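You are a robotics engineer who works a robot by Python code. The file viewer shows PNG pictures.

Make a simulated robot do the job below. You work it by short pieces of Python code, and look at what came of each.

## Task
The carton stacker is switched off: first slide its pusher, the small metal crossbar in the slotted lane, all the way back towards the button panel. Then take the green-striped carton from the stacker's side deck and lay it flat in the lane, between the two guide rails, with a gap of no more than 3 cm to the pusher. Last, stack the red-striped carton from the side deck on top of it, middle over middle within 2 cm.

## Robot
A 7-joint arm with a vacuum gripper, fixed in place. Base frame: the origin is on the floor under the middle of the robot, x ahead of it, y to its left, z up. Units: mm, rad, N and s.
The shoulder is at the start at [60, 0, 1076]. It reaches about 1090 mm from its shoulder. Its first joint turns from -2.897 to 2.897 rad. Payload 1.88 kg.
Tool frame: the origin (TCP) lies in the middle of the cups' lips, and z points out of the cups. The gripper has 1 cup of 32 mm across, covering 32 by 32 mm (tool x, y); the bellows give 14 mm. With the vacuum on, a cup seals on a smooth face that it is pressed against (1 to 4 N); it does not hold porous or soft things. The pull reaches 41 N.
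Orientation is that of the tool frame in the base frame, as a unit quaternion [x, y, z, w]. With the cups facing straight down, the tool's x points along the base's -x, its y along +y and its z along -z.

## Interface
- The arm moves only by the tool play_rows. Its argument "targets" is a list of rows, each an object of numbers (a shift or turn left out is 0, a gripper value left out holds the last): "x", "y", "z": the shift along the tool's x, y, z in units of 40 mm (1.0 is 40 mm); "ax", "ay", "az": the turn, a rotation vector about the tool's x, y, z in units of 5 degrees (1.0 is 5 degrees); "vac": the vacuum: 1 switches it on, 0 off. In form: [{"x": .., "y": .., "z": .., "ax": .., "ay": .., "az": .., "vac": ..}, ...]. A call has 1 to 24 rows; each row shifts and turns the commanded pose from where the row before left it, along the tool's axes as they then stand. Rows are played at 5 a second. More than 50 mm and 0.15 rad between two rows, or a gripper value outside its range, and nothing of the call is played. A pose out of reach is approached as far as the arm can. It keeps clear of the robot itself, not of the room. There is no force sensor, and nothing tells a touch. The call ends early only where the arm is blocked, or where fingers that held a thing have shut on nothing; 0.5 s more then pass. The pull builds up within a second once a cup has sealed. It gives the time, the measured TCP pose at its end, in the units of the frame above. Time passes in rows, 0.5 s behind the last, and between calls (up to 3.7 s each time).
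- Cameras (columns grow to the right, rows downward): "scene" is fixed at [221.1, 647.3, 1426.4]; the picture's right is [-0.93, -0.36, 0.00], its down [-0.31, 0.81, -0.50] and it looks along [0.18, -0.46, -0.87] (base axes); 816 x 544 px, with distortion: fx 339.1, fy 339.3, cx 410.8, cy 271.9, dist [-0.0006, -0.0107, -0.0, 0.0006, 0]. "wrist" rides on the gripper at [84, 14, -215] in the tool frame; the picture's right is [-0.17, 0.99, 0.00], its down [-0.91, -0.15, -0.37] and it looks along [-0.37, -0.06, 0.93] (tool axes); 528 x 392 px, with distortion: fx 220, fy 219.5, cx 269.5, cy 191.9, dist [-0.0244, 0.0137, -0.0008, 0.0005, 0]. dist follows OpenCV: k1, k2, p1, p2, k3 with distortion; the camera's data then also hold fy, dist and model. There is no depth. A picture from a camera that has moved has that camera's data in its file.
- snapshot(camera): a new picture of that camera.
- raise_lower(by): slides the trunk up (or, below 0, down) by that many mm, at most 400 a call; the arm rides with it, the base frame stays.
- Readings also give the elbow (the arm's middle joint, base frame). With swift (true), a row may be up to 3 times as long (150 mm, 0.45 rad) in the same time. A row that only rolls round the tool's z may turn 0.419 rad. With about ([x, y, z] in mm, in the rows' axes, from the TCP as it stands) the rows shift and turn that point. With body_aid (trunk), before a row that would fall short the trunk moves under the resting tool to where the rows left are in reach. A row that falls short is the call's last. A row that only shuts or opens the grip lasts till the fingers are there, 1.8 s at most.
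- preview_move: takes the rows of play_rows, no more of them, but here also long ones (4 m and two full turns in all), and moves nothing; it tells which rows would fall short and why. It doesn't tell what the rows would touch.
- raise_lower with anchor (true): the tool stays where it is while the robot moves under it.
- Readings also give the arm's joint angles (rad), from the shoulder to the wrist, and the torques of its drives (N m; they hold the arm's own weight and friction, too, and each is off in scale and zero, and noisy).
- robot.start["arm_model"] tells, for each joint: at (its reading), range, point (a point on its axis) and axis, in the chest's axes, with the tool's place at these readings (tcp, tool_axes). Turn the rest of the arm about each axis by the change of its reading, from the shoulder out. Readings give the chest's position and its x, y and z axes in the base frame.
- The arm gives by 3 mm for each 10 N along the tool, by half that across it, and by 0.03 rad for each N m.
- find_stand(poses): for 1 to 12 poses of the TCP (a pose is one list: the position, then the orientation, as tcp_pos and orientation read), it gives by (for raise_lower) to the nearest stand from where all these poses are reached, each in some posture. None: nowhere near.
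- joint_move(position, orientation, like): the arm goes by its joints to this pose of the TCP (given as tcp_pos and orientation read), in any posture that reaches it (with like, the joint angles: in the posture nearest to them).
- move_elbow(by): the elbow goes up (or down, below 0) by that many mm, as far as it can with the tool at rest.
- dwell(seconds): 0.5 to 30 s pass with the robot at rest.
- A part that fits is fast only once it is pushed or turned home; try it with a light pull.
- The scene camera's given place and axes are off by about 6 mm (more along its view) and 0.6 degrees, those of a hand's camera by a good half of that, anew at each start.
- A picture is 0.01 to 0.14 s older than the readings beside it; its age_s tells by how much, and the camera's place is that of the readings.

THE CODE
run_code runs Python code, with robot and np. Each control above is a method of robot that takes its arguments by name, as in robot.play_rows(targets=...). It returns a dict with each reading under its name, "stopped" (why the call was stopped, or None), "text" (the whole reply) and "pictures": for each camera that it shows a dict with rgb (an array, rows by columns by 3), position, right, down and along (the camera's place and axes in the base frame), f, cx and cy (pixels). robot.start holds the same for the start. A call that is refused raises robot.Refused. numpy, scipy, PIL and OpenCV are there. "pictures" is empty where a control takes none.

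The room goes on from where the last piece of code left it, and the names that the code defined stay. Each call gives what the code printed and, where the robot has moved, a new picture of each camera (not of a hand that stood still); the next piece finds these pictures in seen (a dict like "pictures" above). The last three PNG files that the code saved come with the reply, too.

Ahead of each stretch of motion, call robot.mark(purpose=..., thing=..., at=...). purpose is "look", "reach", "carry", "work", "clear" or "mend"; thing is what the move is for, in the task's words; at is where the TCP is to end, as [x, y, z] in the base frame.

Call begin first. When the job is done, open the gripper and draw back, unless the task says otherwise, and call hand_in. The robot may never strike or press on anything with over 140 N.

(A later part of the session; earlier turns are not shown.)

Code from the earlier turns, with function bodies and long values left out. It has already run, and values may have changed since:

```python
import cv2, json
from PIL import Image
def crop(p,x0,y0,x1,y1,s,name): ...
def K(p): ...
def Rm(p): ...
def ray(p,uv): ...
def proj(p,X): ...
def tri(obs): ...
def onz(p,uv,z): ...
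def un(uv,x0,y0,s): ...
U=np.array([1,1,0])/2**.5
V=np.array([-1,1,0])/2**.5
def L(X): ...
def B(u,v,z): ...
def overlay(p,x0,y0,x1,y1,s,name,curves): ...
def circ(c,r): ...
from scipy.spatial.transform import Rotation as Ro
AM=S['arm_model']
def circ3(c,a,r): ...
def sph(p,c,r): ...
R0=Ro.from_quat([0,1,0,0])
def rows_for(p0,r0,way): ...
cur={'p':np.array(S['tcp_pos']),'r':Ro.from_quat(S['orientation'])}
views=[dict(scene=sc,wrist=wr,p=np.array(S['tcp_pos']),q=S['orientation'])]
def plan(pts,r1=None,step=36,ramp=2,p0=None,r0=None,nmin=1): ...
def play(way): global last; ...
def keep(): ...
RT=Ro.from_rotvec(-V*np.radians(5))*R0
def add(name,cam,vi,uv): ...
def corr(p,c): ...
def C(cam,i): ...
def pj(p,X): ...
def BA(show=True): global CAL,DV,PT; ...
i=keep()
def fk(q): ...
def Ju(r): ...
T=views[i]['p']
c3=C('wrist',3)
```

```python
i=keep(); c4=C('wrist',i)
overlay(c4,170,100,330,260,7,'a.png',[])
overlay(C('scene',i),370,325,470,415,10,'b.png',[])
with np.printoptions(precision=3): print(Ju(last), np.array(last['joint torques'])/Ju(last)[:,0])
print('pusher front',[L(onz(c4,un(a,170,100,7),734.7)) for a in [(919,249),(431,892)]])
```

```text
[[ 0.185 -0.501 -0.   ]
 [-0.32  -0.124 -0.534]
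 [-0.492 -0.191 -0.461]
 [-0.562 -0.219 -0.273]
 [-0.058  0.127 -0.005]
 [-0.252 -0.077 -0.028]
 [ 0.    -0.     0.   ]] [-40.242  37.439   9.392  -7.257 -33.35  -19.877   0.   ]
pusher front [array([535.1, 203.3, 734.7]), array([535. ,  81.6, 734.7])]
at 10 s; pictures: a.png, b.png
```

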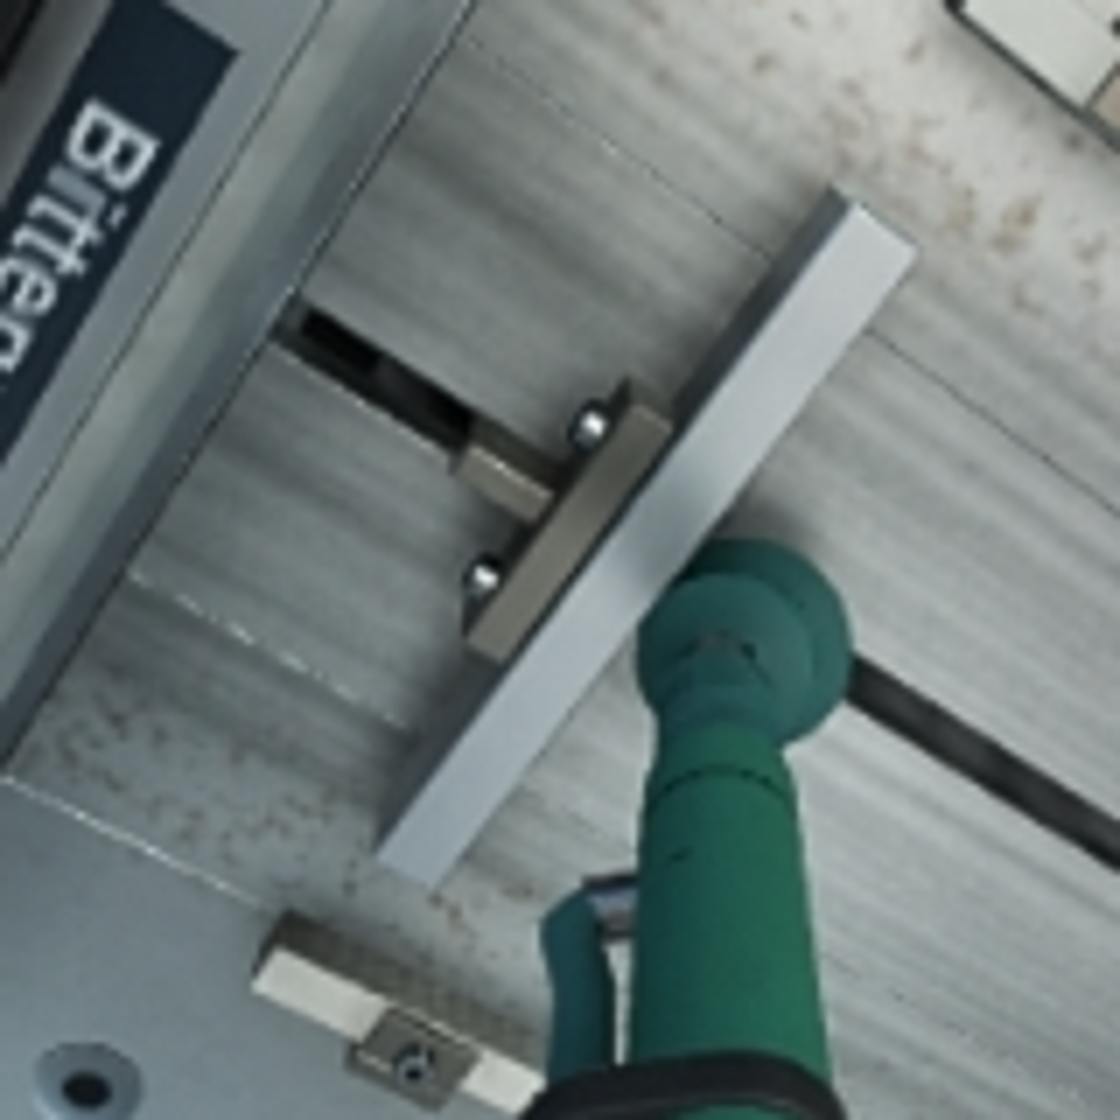

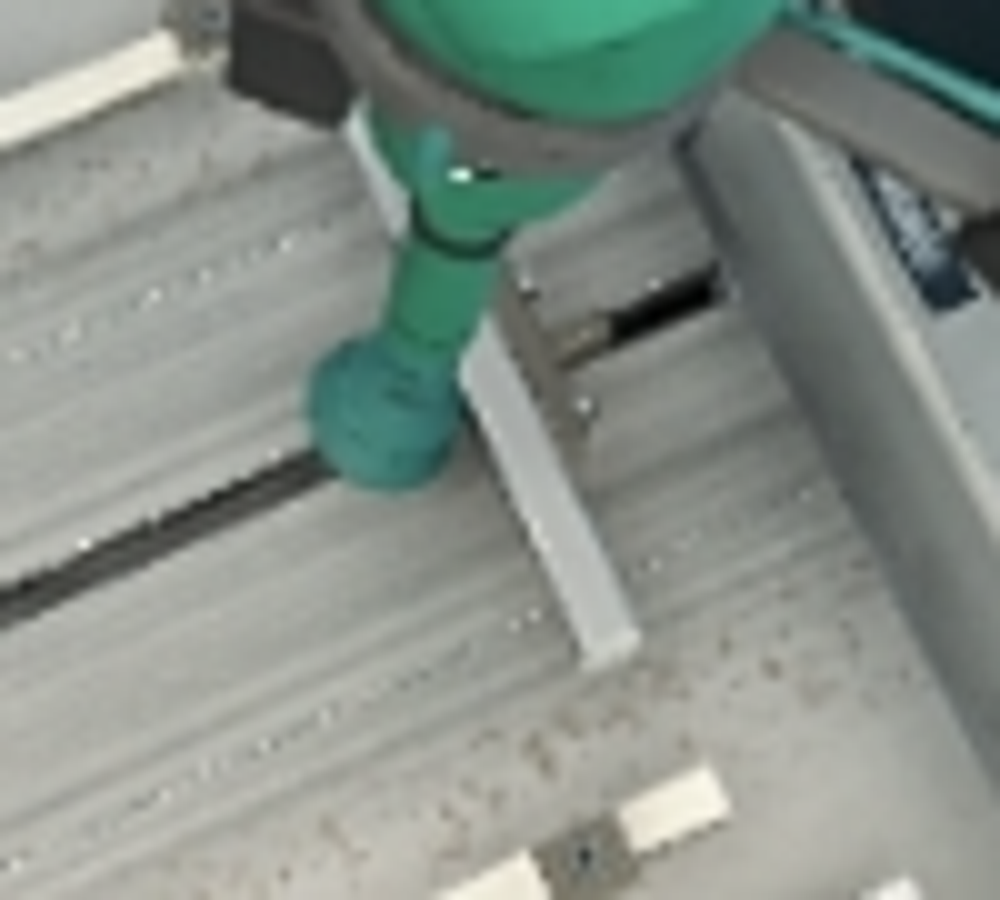

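```python
robot.mark(purpose='work',thing='pusher',at=[float(x) for x in B(540,144,728)])
r=play([(B(530.5,144.5,723),RT,None),(B(528,144.5,722),RT,None)])
```

```text
clock: 10.4
tcp_pos: [284.2, 486.5, 730.9]
orientation: [-0.003, 0.998, 0.042, 0.037]
joint angles: [-1.159, 0.374, 0.616, 1.58, -0.211, 0.536, 1.08]
joint torques: [-9.78, -9.31, 0.05, 8.88, 2.87, 6.83, 0.06]
elbow: [163.2, 238.6, 1337.7]
joints allow a turn about the tool's z of: [1.92, -4.014]
trunk travel left (down, up): [-519.0, 71.0]
chest position: [2.4, 2.4, 1074.4]
chest axes: [[1.0, -0.0003, -0.0016], [0.0003, 1.0, -0.002], [0.0016, 0.002, 1.0]]
cmd L [528.  144.5 722. ] meas L [545.  143.  730.9] stopped None
at 10 s; pictures: scene, wrist
```

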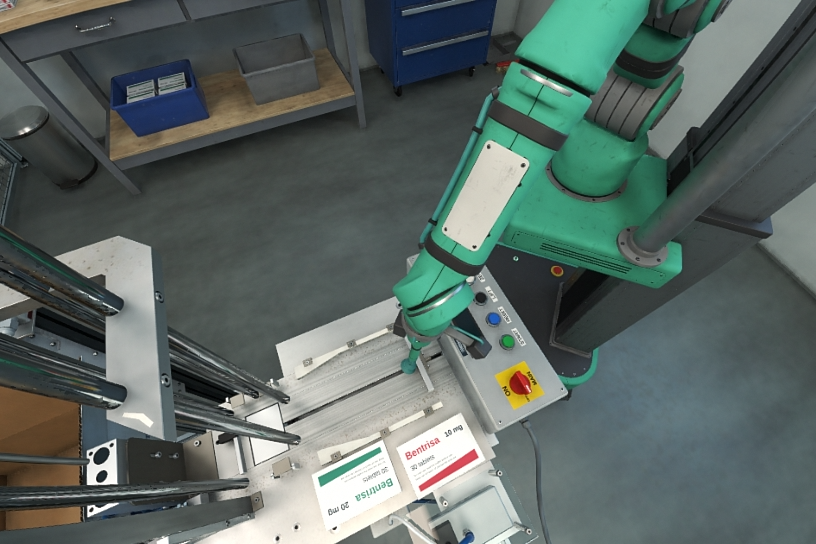

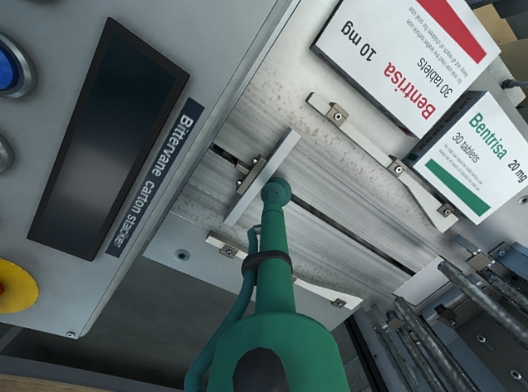

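```python
i=keep(); c5=C('wrist',i)
overlay(c5,170,100,330,260,7,'a.png',[])
overlay(C('scene',i),370,325,470,415,10,'b.png',[])
def ortho(p,z,u0,u1,v0,v1,s=4):
    uu,vv=np.meshgrid(np.arange(u0,u1,1/s),np.arange(v1,v0,-1/s)); X=uu[...,None]*U+vv[...,None]*V+[0,0,z]
    q=pj(p,X.reshape(-1,3)).reshape(*uu.shape,2).astype(np.float32)
    return cv2.remap(p['rgb'],q[...,0],q[...,1],cv2.INTER_CUBIC)
for j in (3,4,5):
    o=ortho(C('scene',j),734.7,510,565,178,196,1).mean(axis=(0,2)); print(j,np.round(o).astype(int))
```

```text
3 [147 146 147 149 152 151 149 149 150 150 148 148 148 149 149 149 150 152
 151 148 147 148 148 144 143 143 142 139 137 138 140 135 129 127 134 151
 174 189 191 188 187 187 187 188 193 194 176 146 128 129 135 139 141 142
 142]
4 [140 138 137 137 137 134 131 131 131 127 122 123 139 165 184 189 187 185
 185 185 186 190 194 185 158 129 119 125 131 136 140 138 136 138 143 146
 145 146 148 149 150 150 151 153 152 150 151 153 153 154 154 155 157 158
 157]
5 [140 138 137 137 138 135 131 131 131 127 122 123 139 165 184 189 187 185
 185 185 186 190 194 185 158 129 119 125 130 135 139 138 136 138 143 145
 145 146 147 149 150 150 151 153 152 151 151 152 153 153 154 155 157 158
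 158]
at 10 s; pictures: a.png, b.png
```

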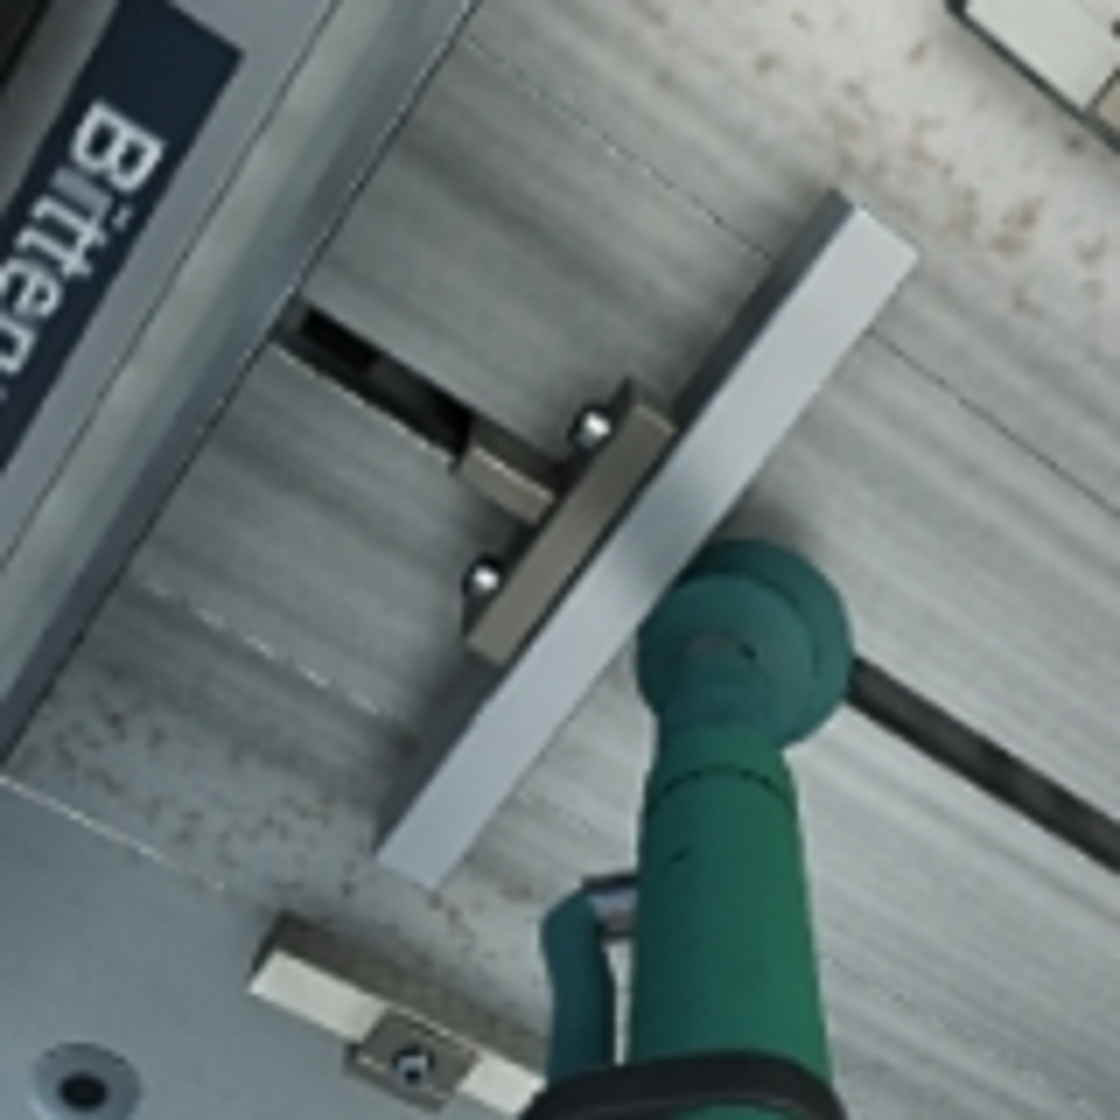

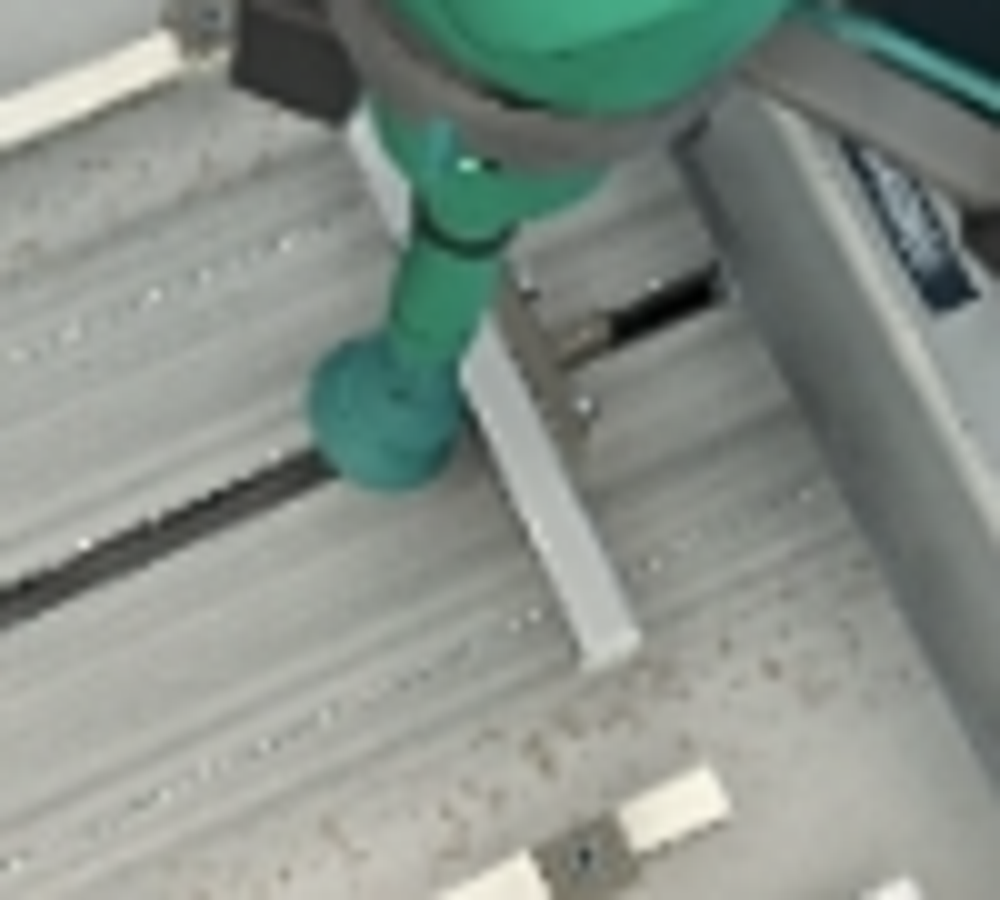

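```python
G=np.mean([PT[k] for k in('gc1','gc2','gc3','gc4')],axis=0); RD=np.mean([PT[k] for k in('rc1','rc2','rc3','rc4')],axis=0); print(L(G),L(RD))
gu,gv,gz=L(G)
robot.mark(purpose='clear',thing='pusher',at=[float(x) for x in B(558,145,732)])
r=play([(B(540,144.5,725),RT,None),(B(551,144.5,728),RT,None),(B(558,145,732),RT,None)])
if not r['stopped'] and np.linalg.norm(np.array(r['tcp_pos'])-cur['p'])<4:
    robot.mark(purpose='reach',thing='green-striped carton',at=[float(x) for x in B(gu,gv,gz-6)])
    w=plan([B(585,168,762),B(650,232,778),B(gu-12,gv-10,768),B(gu,gv+1,750)],R0,step=36); print([L(x[0]) for x in w])
    r=play(w)
```

```text
[715.6 289.1 738.8] [562.8 309.4 738.5]
clock: 11.4
tcp_pos: [294.5, 496.9, 733.6]
orientation: [-0.001, 0.999, 0.032, 0.031]
joint angles: [-1.145, 0.422, 0.583, 1.524, -0.215, 0.614, 1.037]
joint torques: [-0.02, -20.4, -15.4, -7.44, 0.02, -0.06, -0.03]
elbow: [171.5, 245.3, 1330.2]
joints allow a turn about the tool's z of: [1.92, -4.014]
trunk travel left (down, up): [-519.0, 71.0]
chest position: [0.2, 2.2, 1075.0]
chest axes: [[1.0, 0.0002, -0.0001], [-0.0002, 1.0, -0.0014], [0.0001, 0.0014, 1.0]]
cmd L [558. 145. 732.] meas L [559.6 143.1 733.6] stopped None
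[array([562.6, 148.7, 738.8]), array([574.7, 158.9, 754.1]), array([598.2, 180.5, 767.6]), array([622.3, 204.8, 774.8]), array([647.1, 229.3, 778. ]), array([673.1, 252.5, 776.2]), array([699.1, 275. , 769.9]), array([711.9, 286.7, 757.5]), array([715.6, 290.1, 750. ])]
clock: 13.7
tcp_pos: [300.8, 710.8, 751.3]
orientation: [0.002, 1.0, 0.002, -0.001]
joint angles: [-1.241, 1.141, 0.14, 0.703, -0.382, 1.363, 0.859]
joint torques: [-0.09, -30.61, -18.48, -9.85, 0.05, 0.07, 0.02]
elbow: [181.7, 363.2, 1179.1]
joints allow a turn about the tool's z of: [2.094, -3.84]
trunk travel left (down, up): [-519.0, 71.0]
chest position: [0.6, 2.8, 1075.1]
chest axes: [[1.0, 0.0, -0.0001], [0.0, 1.0, -0.0018], [0.0001, 0.0018, 1.0]]
cmd L [715.6 290.1 750. ] meas L [715.3 289.9 751.3] stopped None
at 14 s; pictures: scene, wrist
```

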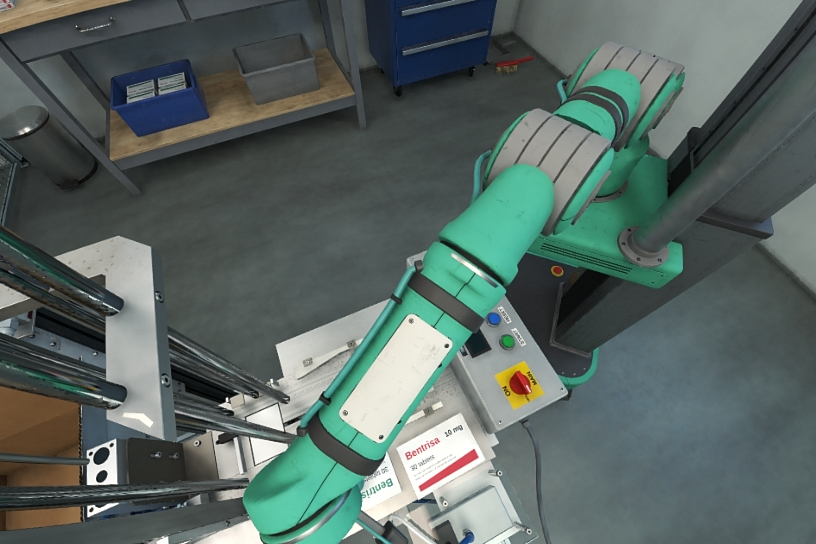

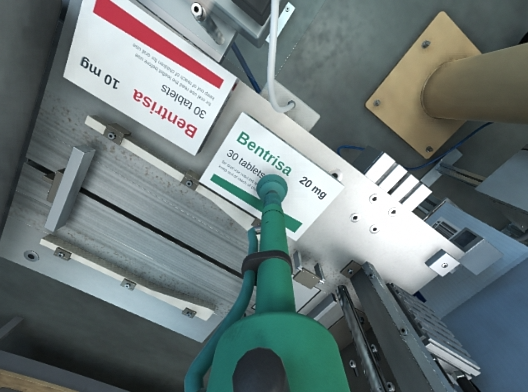

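```python
i=keep(); c6=C('wrist',i)
def rect(u,v,z,lu=133.8,lv=87.3,ang=0):
    c,s=np.cos(ang),np.sin(ang)
    return [B(u+a*lu/2*c-b*lv/2*s,v+a*lu/2*s+b*lv/2*c,z) for a,b in[(1,1),(1,-1),(-1,-1),(-1,1),(1,1)]]
overlay(c6,20,0,360,280,4,'a.png',[rect(gu,gv,gz),rect(528.5,142.3,734.7,11,120),[PT[k] for k in('rc1','rc2','rc3','rc4','rc1')]])
r=play([(B(gu,gv+.3,742),R0,1),(B(gu,gv,735),R0,1),(B(gu,gv,732),R0,1),(B(gu,gv,732),R0,1)])
```

```text
clock: 14.7
tcp_pos: [302.2, 709.2, 738.5]
orientation: [0.002, 1.0, 0.002, 0.0]
joint angles: [-1.239, 1.169, 0.14, 0.686, -0.38, 1.351, 0.86]
joint torques: [0.12, 5.09, 7.06, 6.0, -0.14, -0.22, -0.06]
elbow: [186.1, 365.5, 1170.3]
joints allow a turn about the tool's z of: [2.094, -3.84]
trunk travel left (down, up): [-519.0, 71.0]
chest position: [-1.5, 0.1, 1075.8]
chest axes: [[1.0, 0.0, 0.0008], [0.0, 1.0, 0.0001], [-0.0008, -0.0001, 1.0]]
cmd L [715.6 289.1 732. ] meas L [715.2 287.8 738.5] stopped None
at 15 s; pictures: scene, wrist, a.png
```

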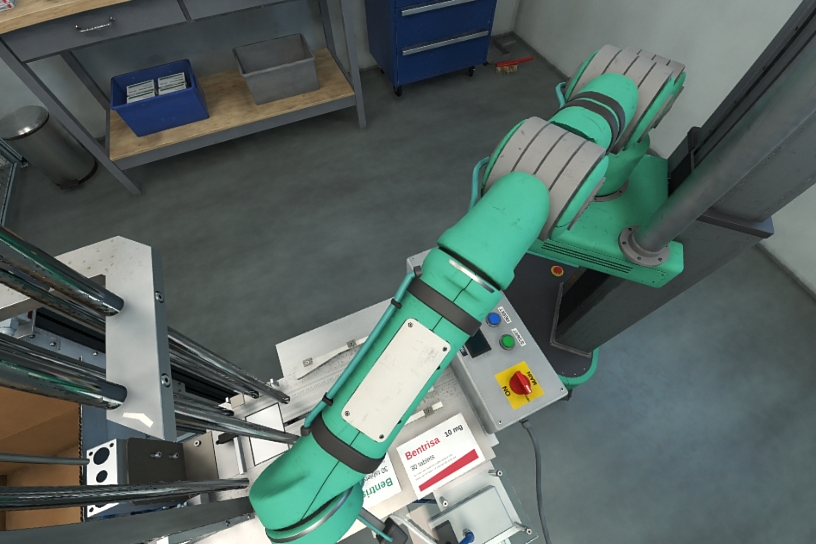

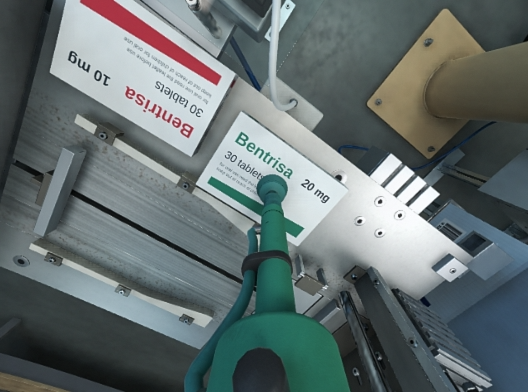

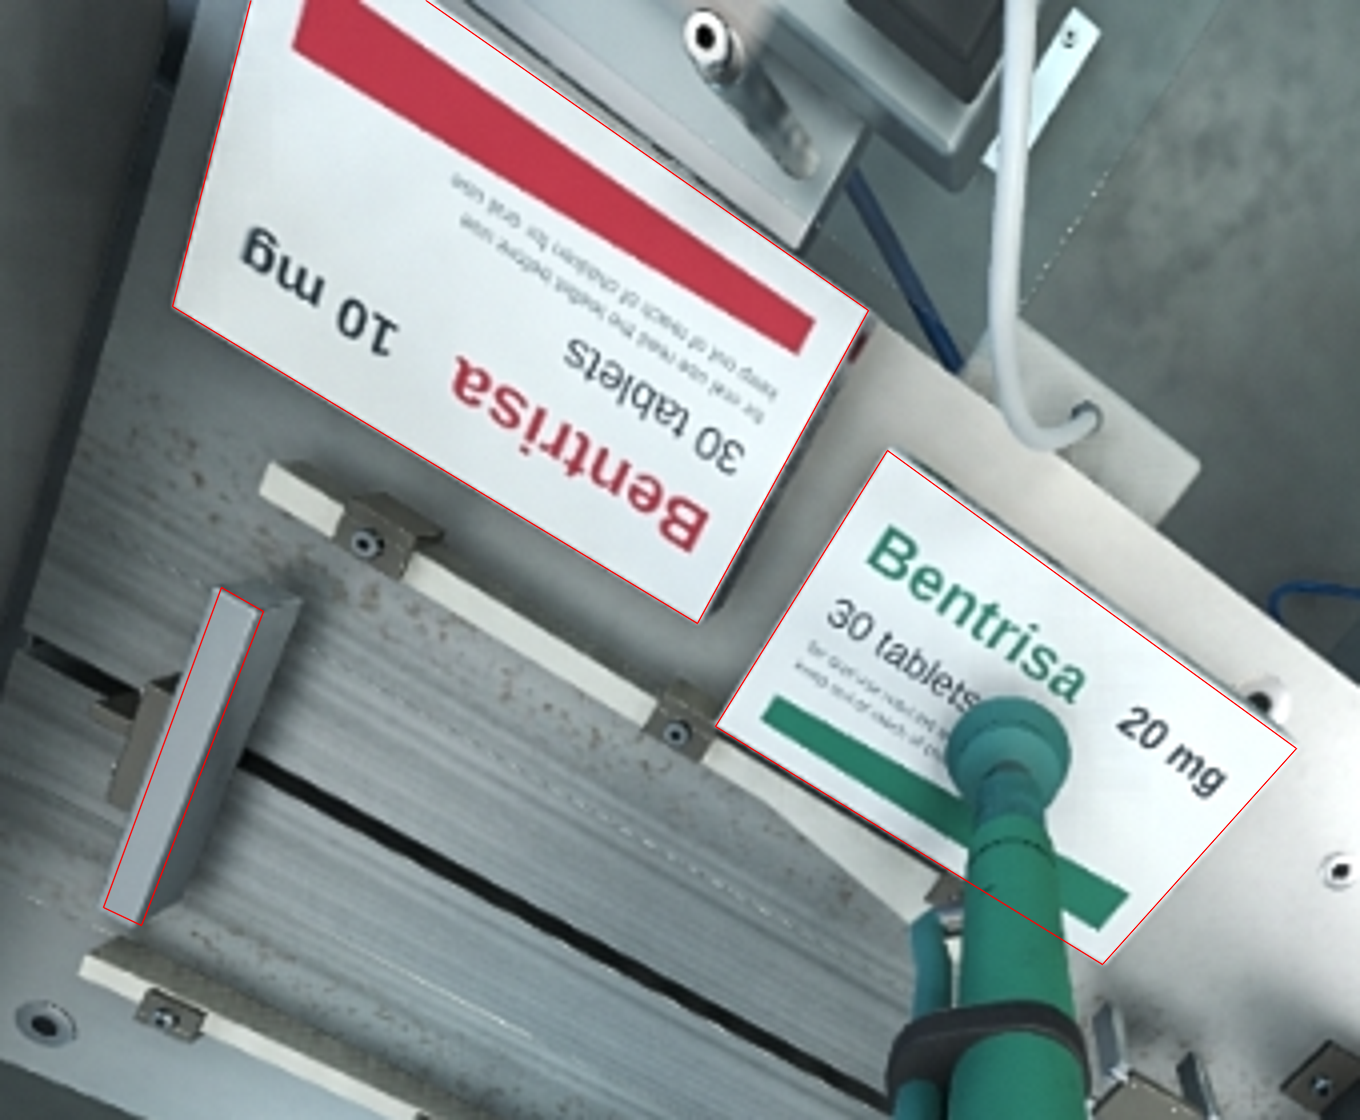

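```python
keep()
tu,tv=613.,143.5
robot.mark(purpose='carry',thing='green-striped carton',at=[float(x) for x in B(tu,tv,738)])
w=plan([B(gu,gv+1,760),B(gu-12,gv-16,778),B(664,216,784),B(tu+12,tv+17,772),B(tu,tv,748)],R0,step=28,ramp=3); print([L(x[0]) for x in w])
r=play(w)
```

```text
[array([715.6, 289.5, 736.9]), array([715.6, 290. , 748.9]), array([713.8, 287.4, 767. ]), array([700.8, 269. , 778.9]), array([686. , 247.8, 782.3]), array([671.2, 226.4, 783.8]), array([656.3, 205. , 783.5]), array([641.5, 183.9, 780. ]), array([627. , 163.3, 773.3]), array([618.3, 151.1, 762.1]), array([614.5, 145.6, 752.2]), array([613. , 143.5, 748. ])]
clock: 18.1
tcp_pos: [333.0, 534.6, 750.4]
orientation: [0.002, 1.0, 0.002, -0.001]
joint angles: [-1.096, 0.592, 0.471, 1.306, -0.234, 0.901, 0.859]
joint torques: [-0.06, 0.04, 2.45, 2.98, 0.01, -0.01, -0.05]
elbow: [200.9, 270.3, 1299.7]
joints allow a turn about the tool's z of: [2.094, -3.84]
trunk travel left (down, up): [-519.0, 71.0]
chest position: [0.5, 1.7, 1076.0]
chest axes: [[1.0, 0.0, 0.0005], [0.0, 1.0, -0.0004], [-0.0005, 0.0004, 1.0]]
cmd L [613.  143.5 748. ] meas L [613.5 142.6 750.4] stopped None
at 18 s; pictures: scene, wrist
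```

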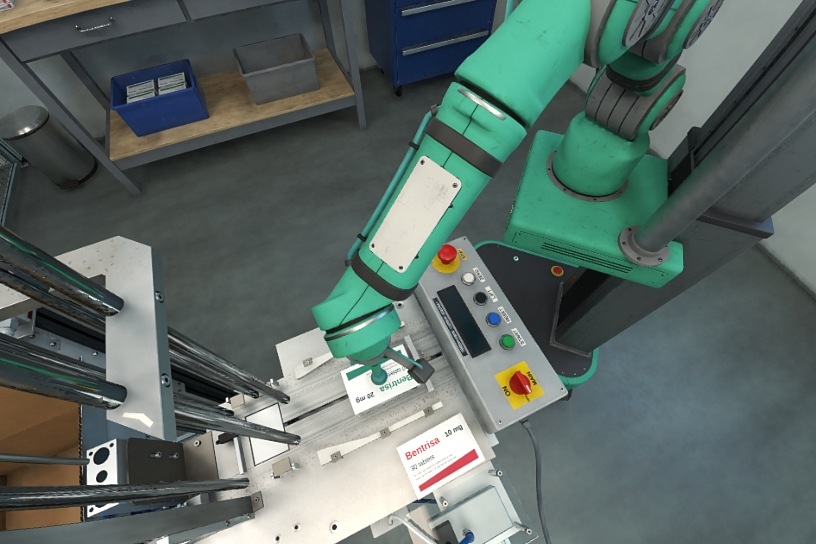

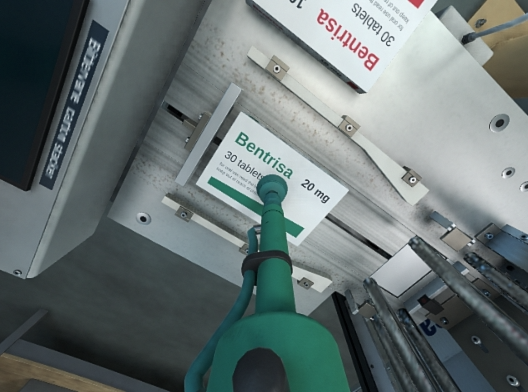

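```python
i=keep(); print(i); c7=C('wrist',7); c8=C('wrist',8)
free=[([-1.351,0.007,0.316,1.717,-0.363,1.297,0.988],[-13.61,-13.88,-9.79]),([-1.096,0.607,0.382,1.255,-0.284,0.944,0.867],[-24.48,-16.92,-8.78]),([-1.068,0.82,0.363,1.084,-0.274,0.918,0.846],[-26.66,-17.52,-9.17]),([-1.145,0.422,0.583,1.524,-0.215,0.614,1.037],[-20.4,-15.4,-7.44]),([-1.241,1.141,0.14,0.703,-0.382,1.363,0.859],[-30.61,-18.48,-9.85])]
def gm(q):
    s=np.sin(np.cumsum(q[1:4])); return np.array([[s[0],s[1],s[2]],[0,s[1],s[2]],[0,0,s[2]]])
gp=np.linalg.lstsq(np.vstack([gm(q) for q,t in free]),np.concatenate([t for q,t in free]),rcond=None)[0]
def fz(q,t):
    J=Ju({'joint angles':q}); return -(np.array(t)-gm(q)@gp)/J[1:4,2]
for q,t in free: print('free',fz(q,t))
print('pick',fz([-1.239,1.169,0.14,0.686,-0.38,1.351,0.86],[5.09,7.06,6.0]))
print('now',fz(last['joint angles'],last['joint torques'][1:4]))
ms=[[PT[k]] for k in('s1','s2','s3','s4','s5','s6','hole0','hole1','hole2','post')]
l7=L(views[7]['p']);l8=L(views[8]['p'])
overlay(c7,90,60,400,330,4,'a.png',ms+[rect(gu,gv,gz)])
overlay(c8,125,40,435,310,4,'b.png',ms+[rect(*l8),rect(528.5,142.3,734.7,11,120)])
overlay(C('scene',8),320,330,460,440,8,'c.png',[rect(*l8)])
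```

```text
8
free [-0.6 -1.4  1.1]
free [-0.6  0.   0.5]
free [ 0.2  0.2 -1.1]
free [-1.1 -1.6 -3.1]
free [0.6 2.1 1.7]
pick [48.4 47.1 44.9]
now [39.1 38.5 37.1]
at 18 s; pictures: a.png, b.png, c.png
```

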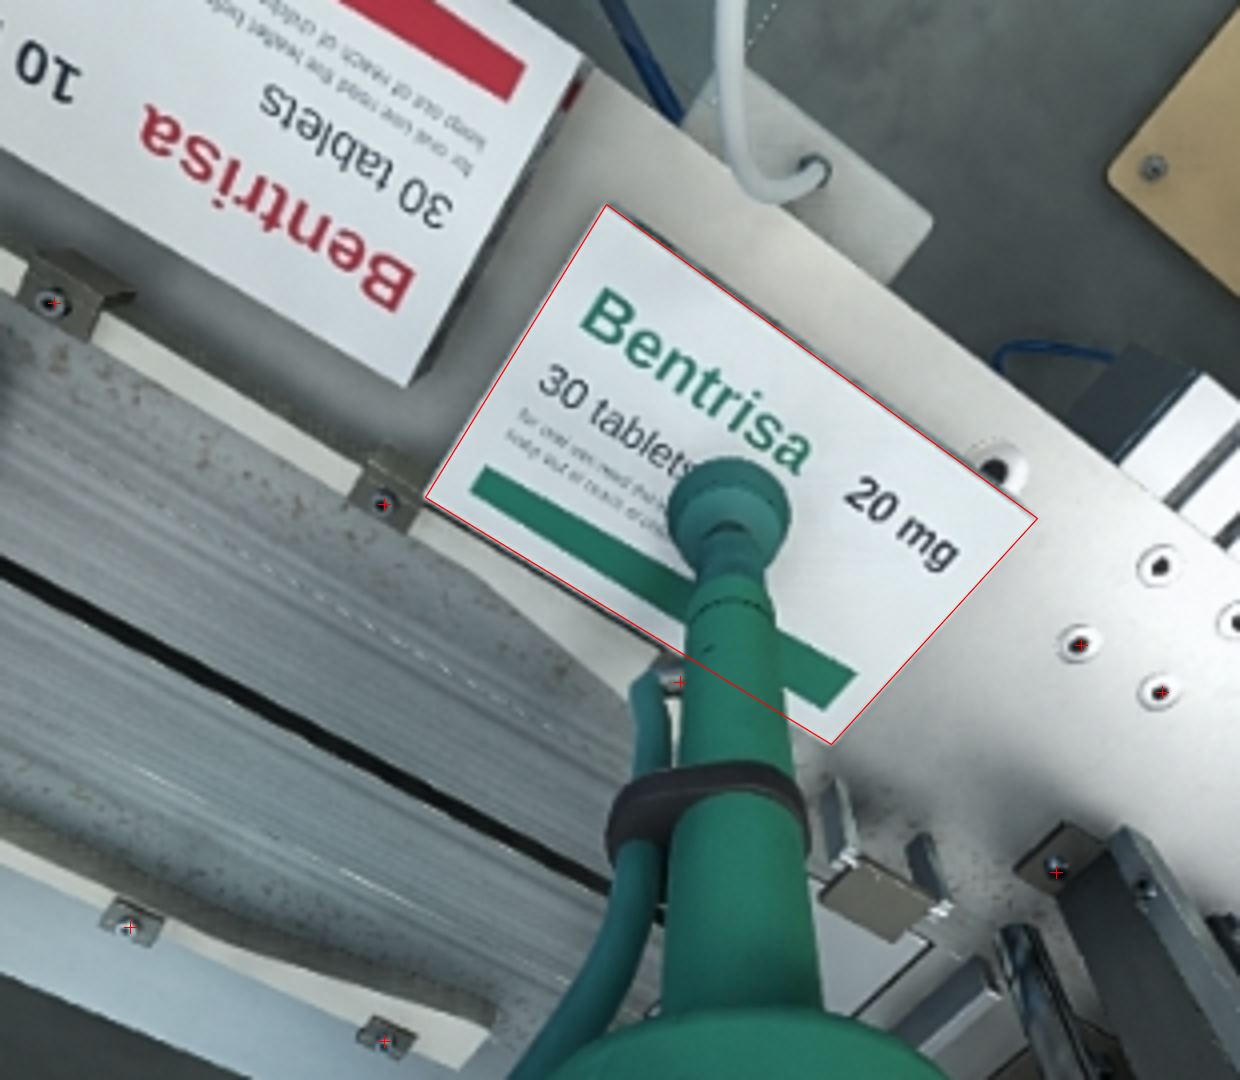

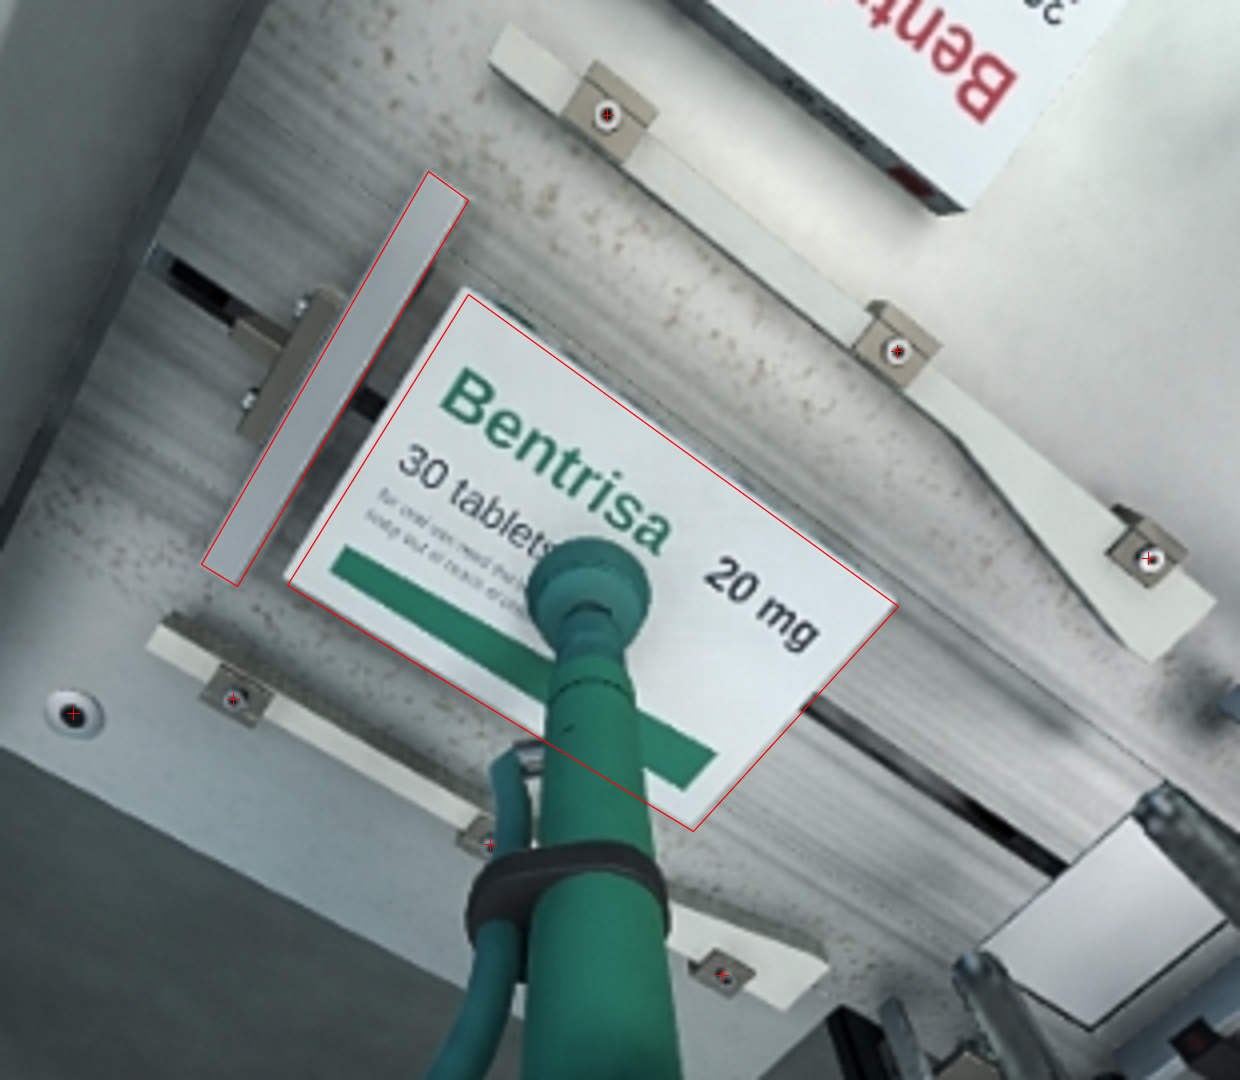

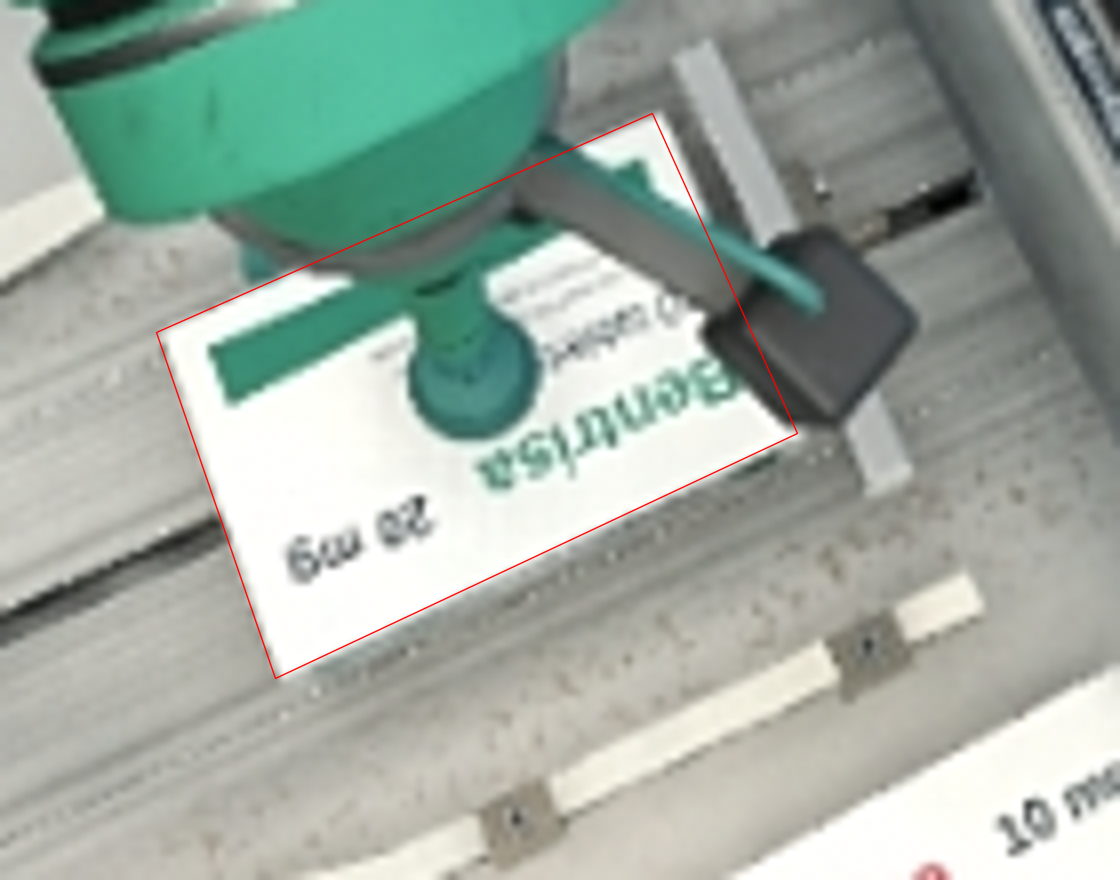

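```python
r=play([(B(tu,tv,742),R0,None),(B(tu,tv,737),R0,None),(B(tu,tv,735),R0,None),(B(tu,tv,735),R0,None),(B(tu,tv,735),R0,0),(B(tu,tv,735),R0,0)])
print(fz(last['joint angles'],last['joint torques'][1:4]))
```

```text
clock: 19.8
tcp_pos: [334.0, 535.0, 736.7]
orientation: [0.002, 1.0, 0.002, 0.001]
joint angles: [-1.096, 0.611, 0.478, 1.295, -0.23, 0.878, 0.867]
joint torques: [0.31, -23.21, -15.65, -7.48, -0.14, 0.27, -0.07]
elbow: [199.9, 274.8, 1293.7]
joints allow a turn about the tool's z of: [2.094, -3.84]
trunk travel left (down, up): [-519.0, 71.0]
chest position: [0.1, 0.6, 1075.3]
chest axes: [[1.0, 0.0, -0.0001], [0.0, 1.0, -0.0014], [0.0001, 0.0014, 1.0]]
cmd L [613.  143.5 735. ] meas L [614.5 142.1 736.7] stopped None
[0.5 1.4 1.3]
at 20 s; pictures: scene, wrist
```

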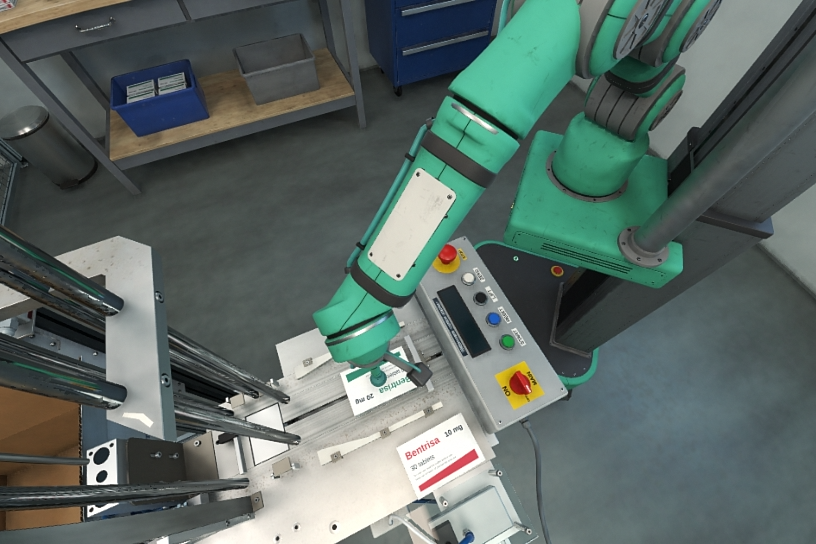

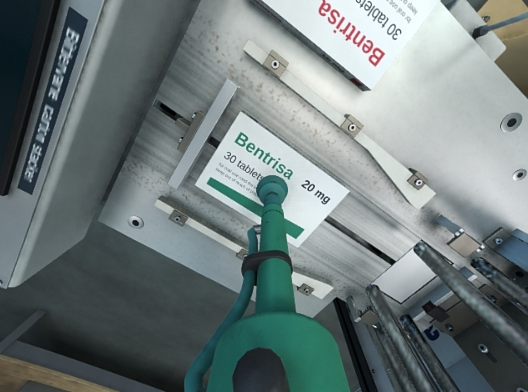

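```python
i=keep(); c9=C('wrist',i)
for k,(a,b) in {'post1':((1078,812),(508,103)),'post2':((861,932),(695,269)),'blue':((955,1065),(770,122)),'white':((645,990),(808,432))}.items():
    X,e=tri([(C('scene',0),un(a,230,270,4)),(C('wrist',0),un(b,250,70,5))]); print(k,L(X),np.round(e,1))
def og(p,z,name,u0=490,u1=790,v0=30,v1=260,s=4):
    im=ortho(p,z,u0,u1,v0,v1,s).copy()
    for u in range(u0+10,u1,20):
        cv2.line(im,((u-u0)*s,0),((u-u0)*s,12),(255,0,0)); cv2.putText(im,str(u),((u-u0)*s-14,26),0,.45,(255,0,0))
    for v in range(v0+10,v1,20):
        cv2.line(im,(0,(v1-v)*s),(12,(v1-v)*s),(255,0,0)); cv2.putText(im,str(v),(14,(v1-v)*s+4),0,.45,(255,0,0))
    Image.fromarray(im).save(name)
og(c9,738.7,'a.png')
og(C('wrist',6),738.7,'b.png',440,740,230,480)
```

```text
post1 [490.6 374.5 781.1] [0.1 0.1]
post2 [590.3 374.6 778.6] [0.2 0.2]
blue [576.6 428.7 772.4] [0.4 0.4]
white [675.7 357.  778.6] [0.5 0.5]
at 20 s; pictures: a.png, b.png
```

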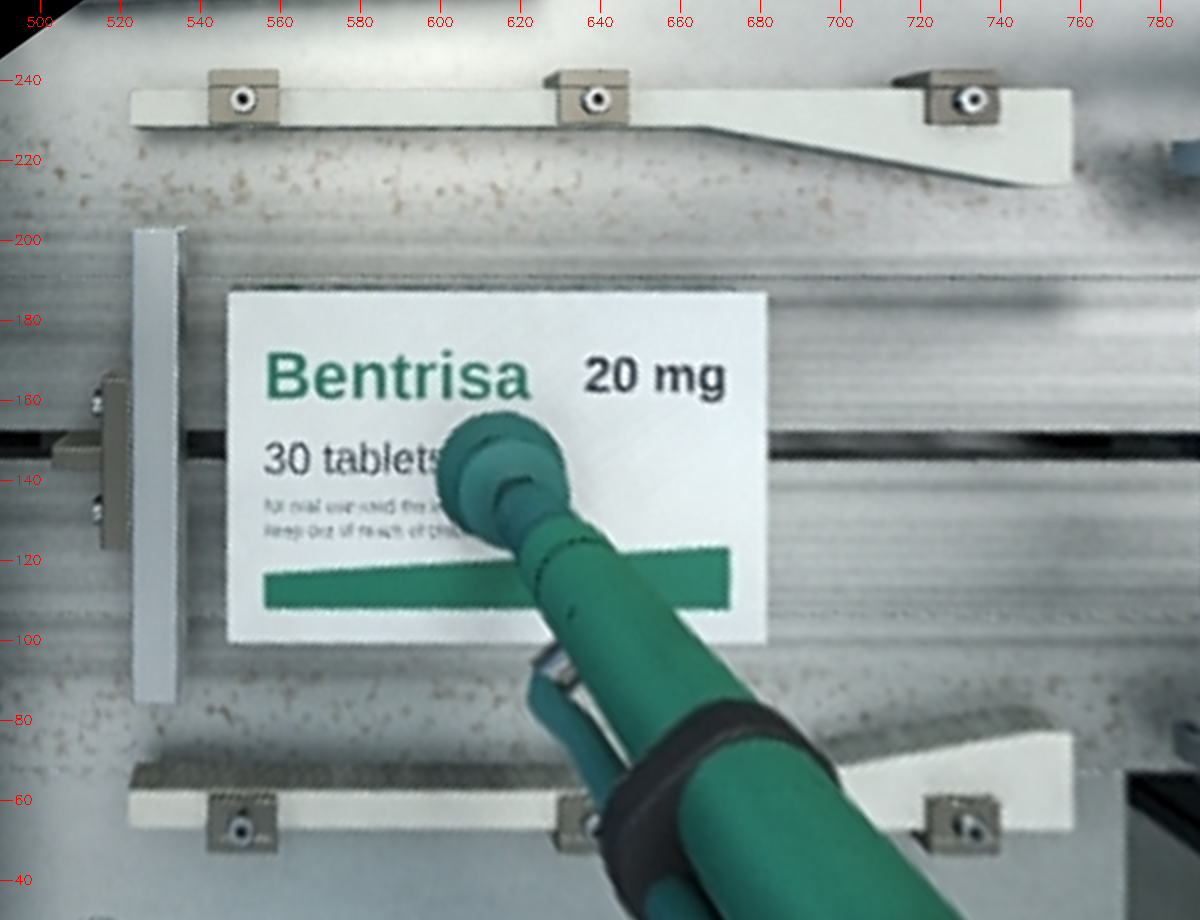

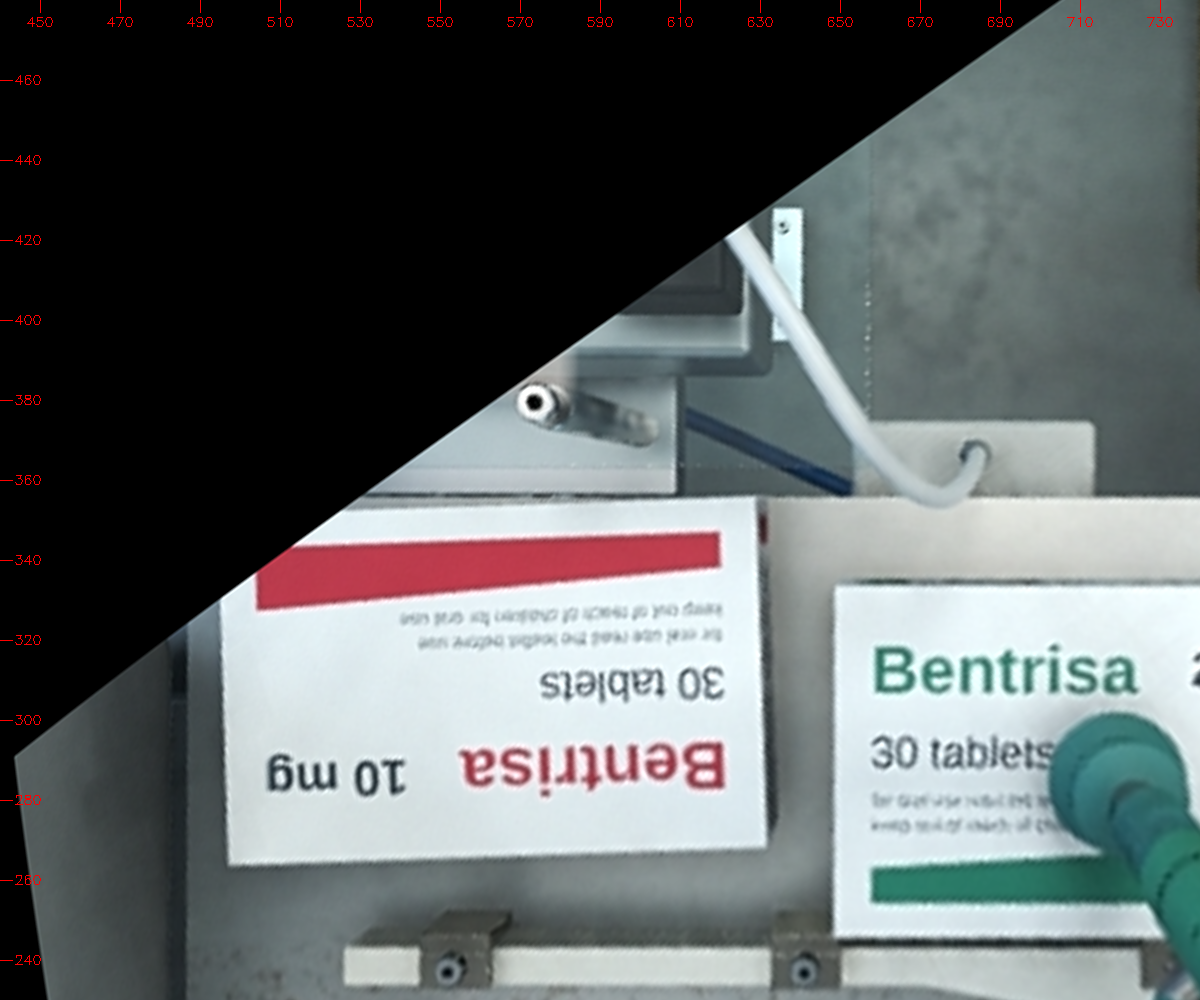

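```python
ru,rv,rz=563.,310.,738.6
RR=Ro.from_rotvec([0,0,np.radians(1.8)])*R0
robot.mark(purpose='reach',thing='red-striped carton',at=[float(x) for x in B(ru,rv,rz-2)])
w=plan([B(tu,tv+1,755),B(tu-6,tv+22,772),B(588,227,778),B(ru+5,rv-18,770),B(ru,rv+.5,750)],RR,step=32,ramp=2)
w+=[(B(ru,rv+.5,742),RR,1),(B(ru,rv+.5,736),RR,1),(B(ru,rv+.5,732.5),RR,1),(B(ru,rv+.5,732.5),RR,1)]
print([L(x[0]) for x in w])
r=play(w); print(fz(last['joint angles'],last['joint torques'][1:4]))
```

```text
[array([613. , 143.6, 743.1]), array([612.1, 148. , 761.5]), array([604.3, 174.7, 773.8]), array([595.1, 204.2, 777.2]), array([585.9, 233.8, 777.9]), array([576.6, 263.4, 775.6]), array([567.8, 292.5, 769.8]), array([564.1, 306.1, 756.6]), array([563. , 310.5, 750. ]), array([563. , 310.5, 742. ]), array([563. , 310.5, 736. ]), array([563. , 310.5, 732.5]), array([563. , 310.5, 732.5])]
clock: 22.7
tcp_pos: [179.4, 617.2, 733.8]
orientation: [-0.014, 1.0, 0.002, 0.0]
joint angles: [-1.379, 0.689, 0.45, 1.194, -0.248, 0.939, 1.1]
joint torques: [-0.53, 1.7, 3.53, 3.71, -0.03, 0.21, -0.05]
elbow: [120.2, 318.5, 1275.4]
joints allow a turn about the tool's z of: [1.92, -4.014]
trunk travel left (down, up): [-519.0, 71.0]
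chest position: [-1.2, 0.7, 1075.3]
chest axes: [[1.0, 0.0, 0.0006], [0.0, 1.0, -0.0002], [-0.0006, 0.0002, 1.0]]
cmd L [563.  310.5 732.5] meas L [563.3 309.6 733.8] stopped None
[42.4 40.8 39.2]
at 23 s; pictures: scene, wrist
```

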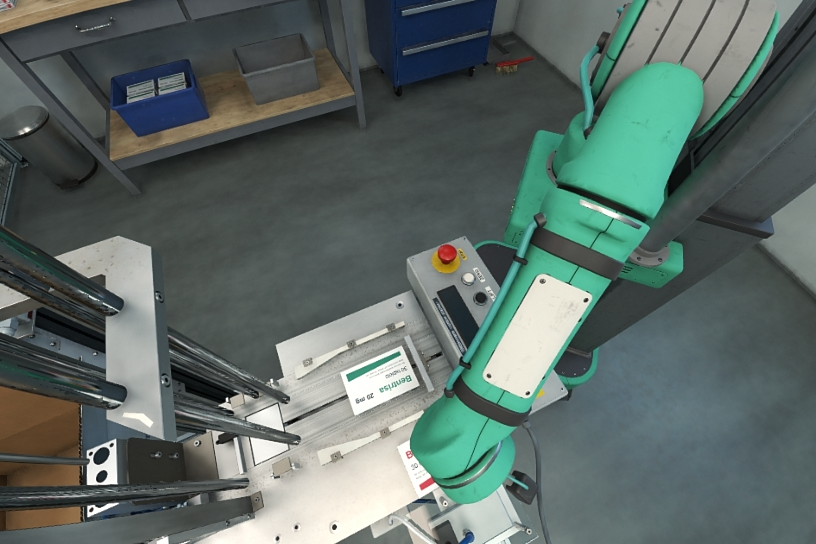

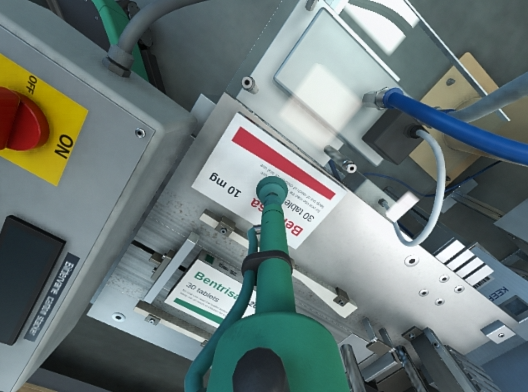

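```python
keep()
tu2,tv2=613.3,144.
robot.mark(purpose='carry',thing='red-striped carton',at=[float(x) for x in B(tu2,tv2,758)])
w=plan([B(ru,rv-1,758),B(ru+6,rv-22,780),B(588,227,790),B(tu2-5,tv2+18,784),B(tu2,tv2,767)],R0,step=28,ramp=3); print([L(x[0]) for x in w])
r=play(w); print(fz(last['joint angles'],last['joint torques'][1:4]))
```

```text
[array([563. , 310.4, 737.8]), array([563. , 309.8, 750.6]), array([564.6, 303. , 769.2]), array([571.4, 280. , 782.6]), array([579.6, 253.8, 788. ]), array([587.9, 227.2, 790. ]), array([596.4, 200.6, 789.1]), array([604.7, 174.1, 786.2]), array([610.1, 155.6, 780.5]), array([612.4, 147.2, 771.1]), array([613.3, 144. , 767. ])]
clock: 25.3
tcp_pos: [333.4, 535.6, 767.4]
orientation: [0.0, 1.0, -0.002, 0.001]
joint angles: [-1.1, 0.572, 0.464, 1.297, -0.253, 0.946, 0.848]
joint torques: [-0.62, -0.08, 2.93, 3.43, -0.01, 0.05, 0.02]
elbow: [197.8, 267.0, 1311.6]
joints allow a turn about the tool's z of: [2.094, -3.84]
trunk travel left (down, up): [-519.0, 71.0]
chest position: [-1.1, 0.9, 1075.3]
chest axes: [[1.0, 0.0, 0.0006], [0.0, 1.0, -0.0004], [-0.0006, 0.0004, 1.0]]
cmd L [613.3 144.  767. ] meas L [614.5 143.  767.4] stopped None
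[38.6 39.3 38.5]
at 25 s; pictures: scene, wrist
```

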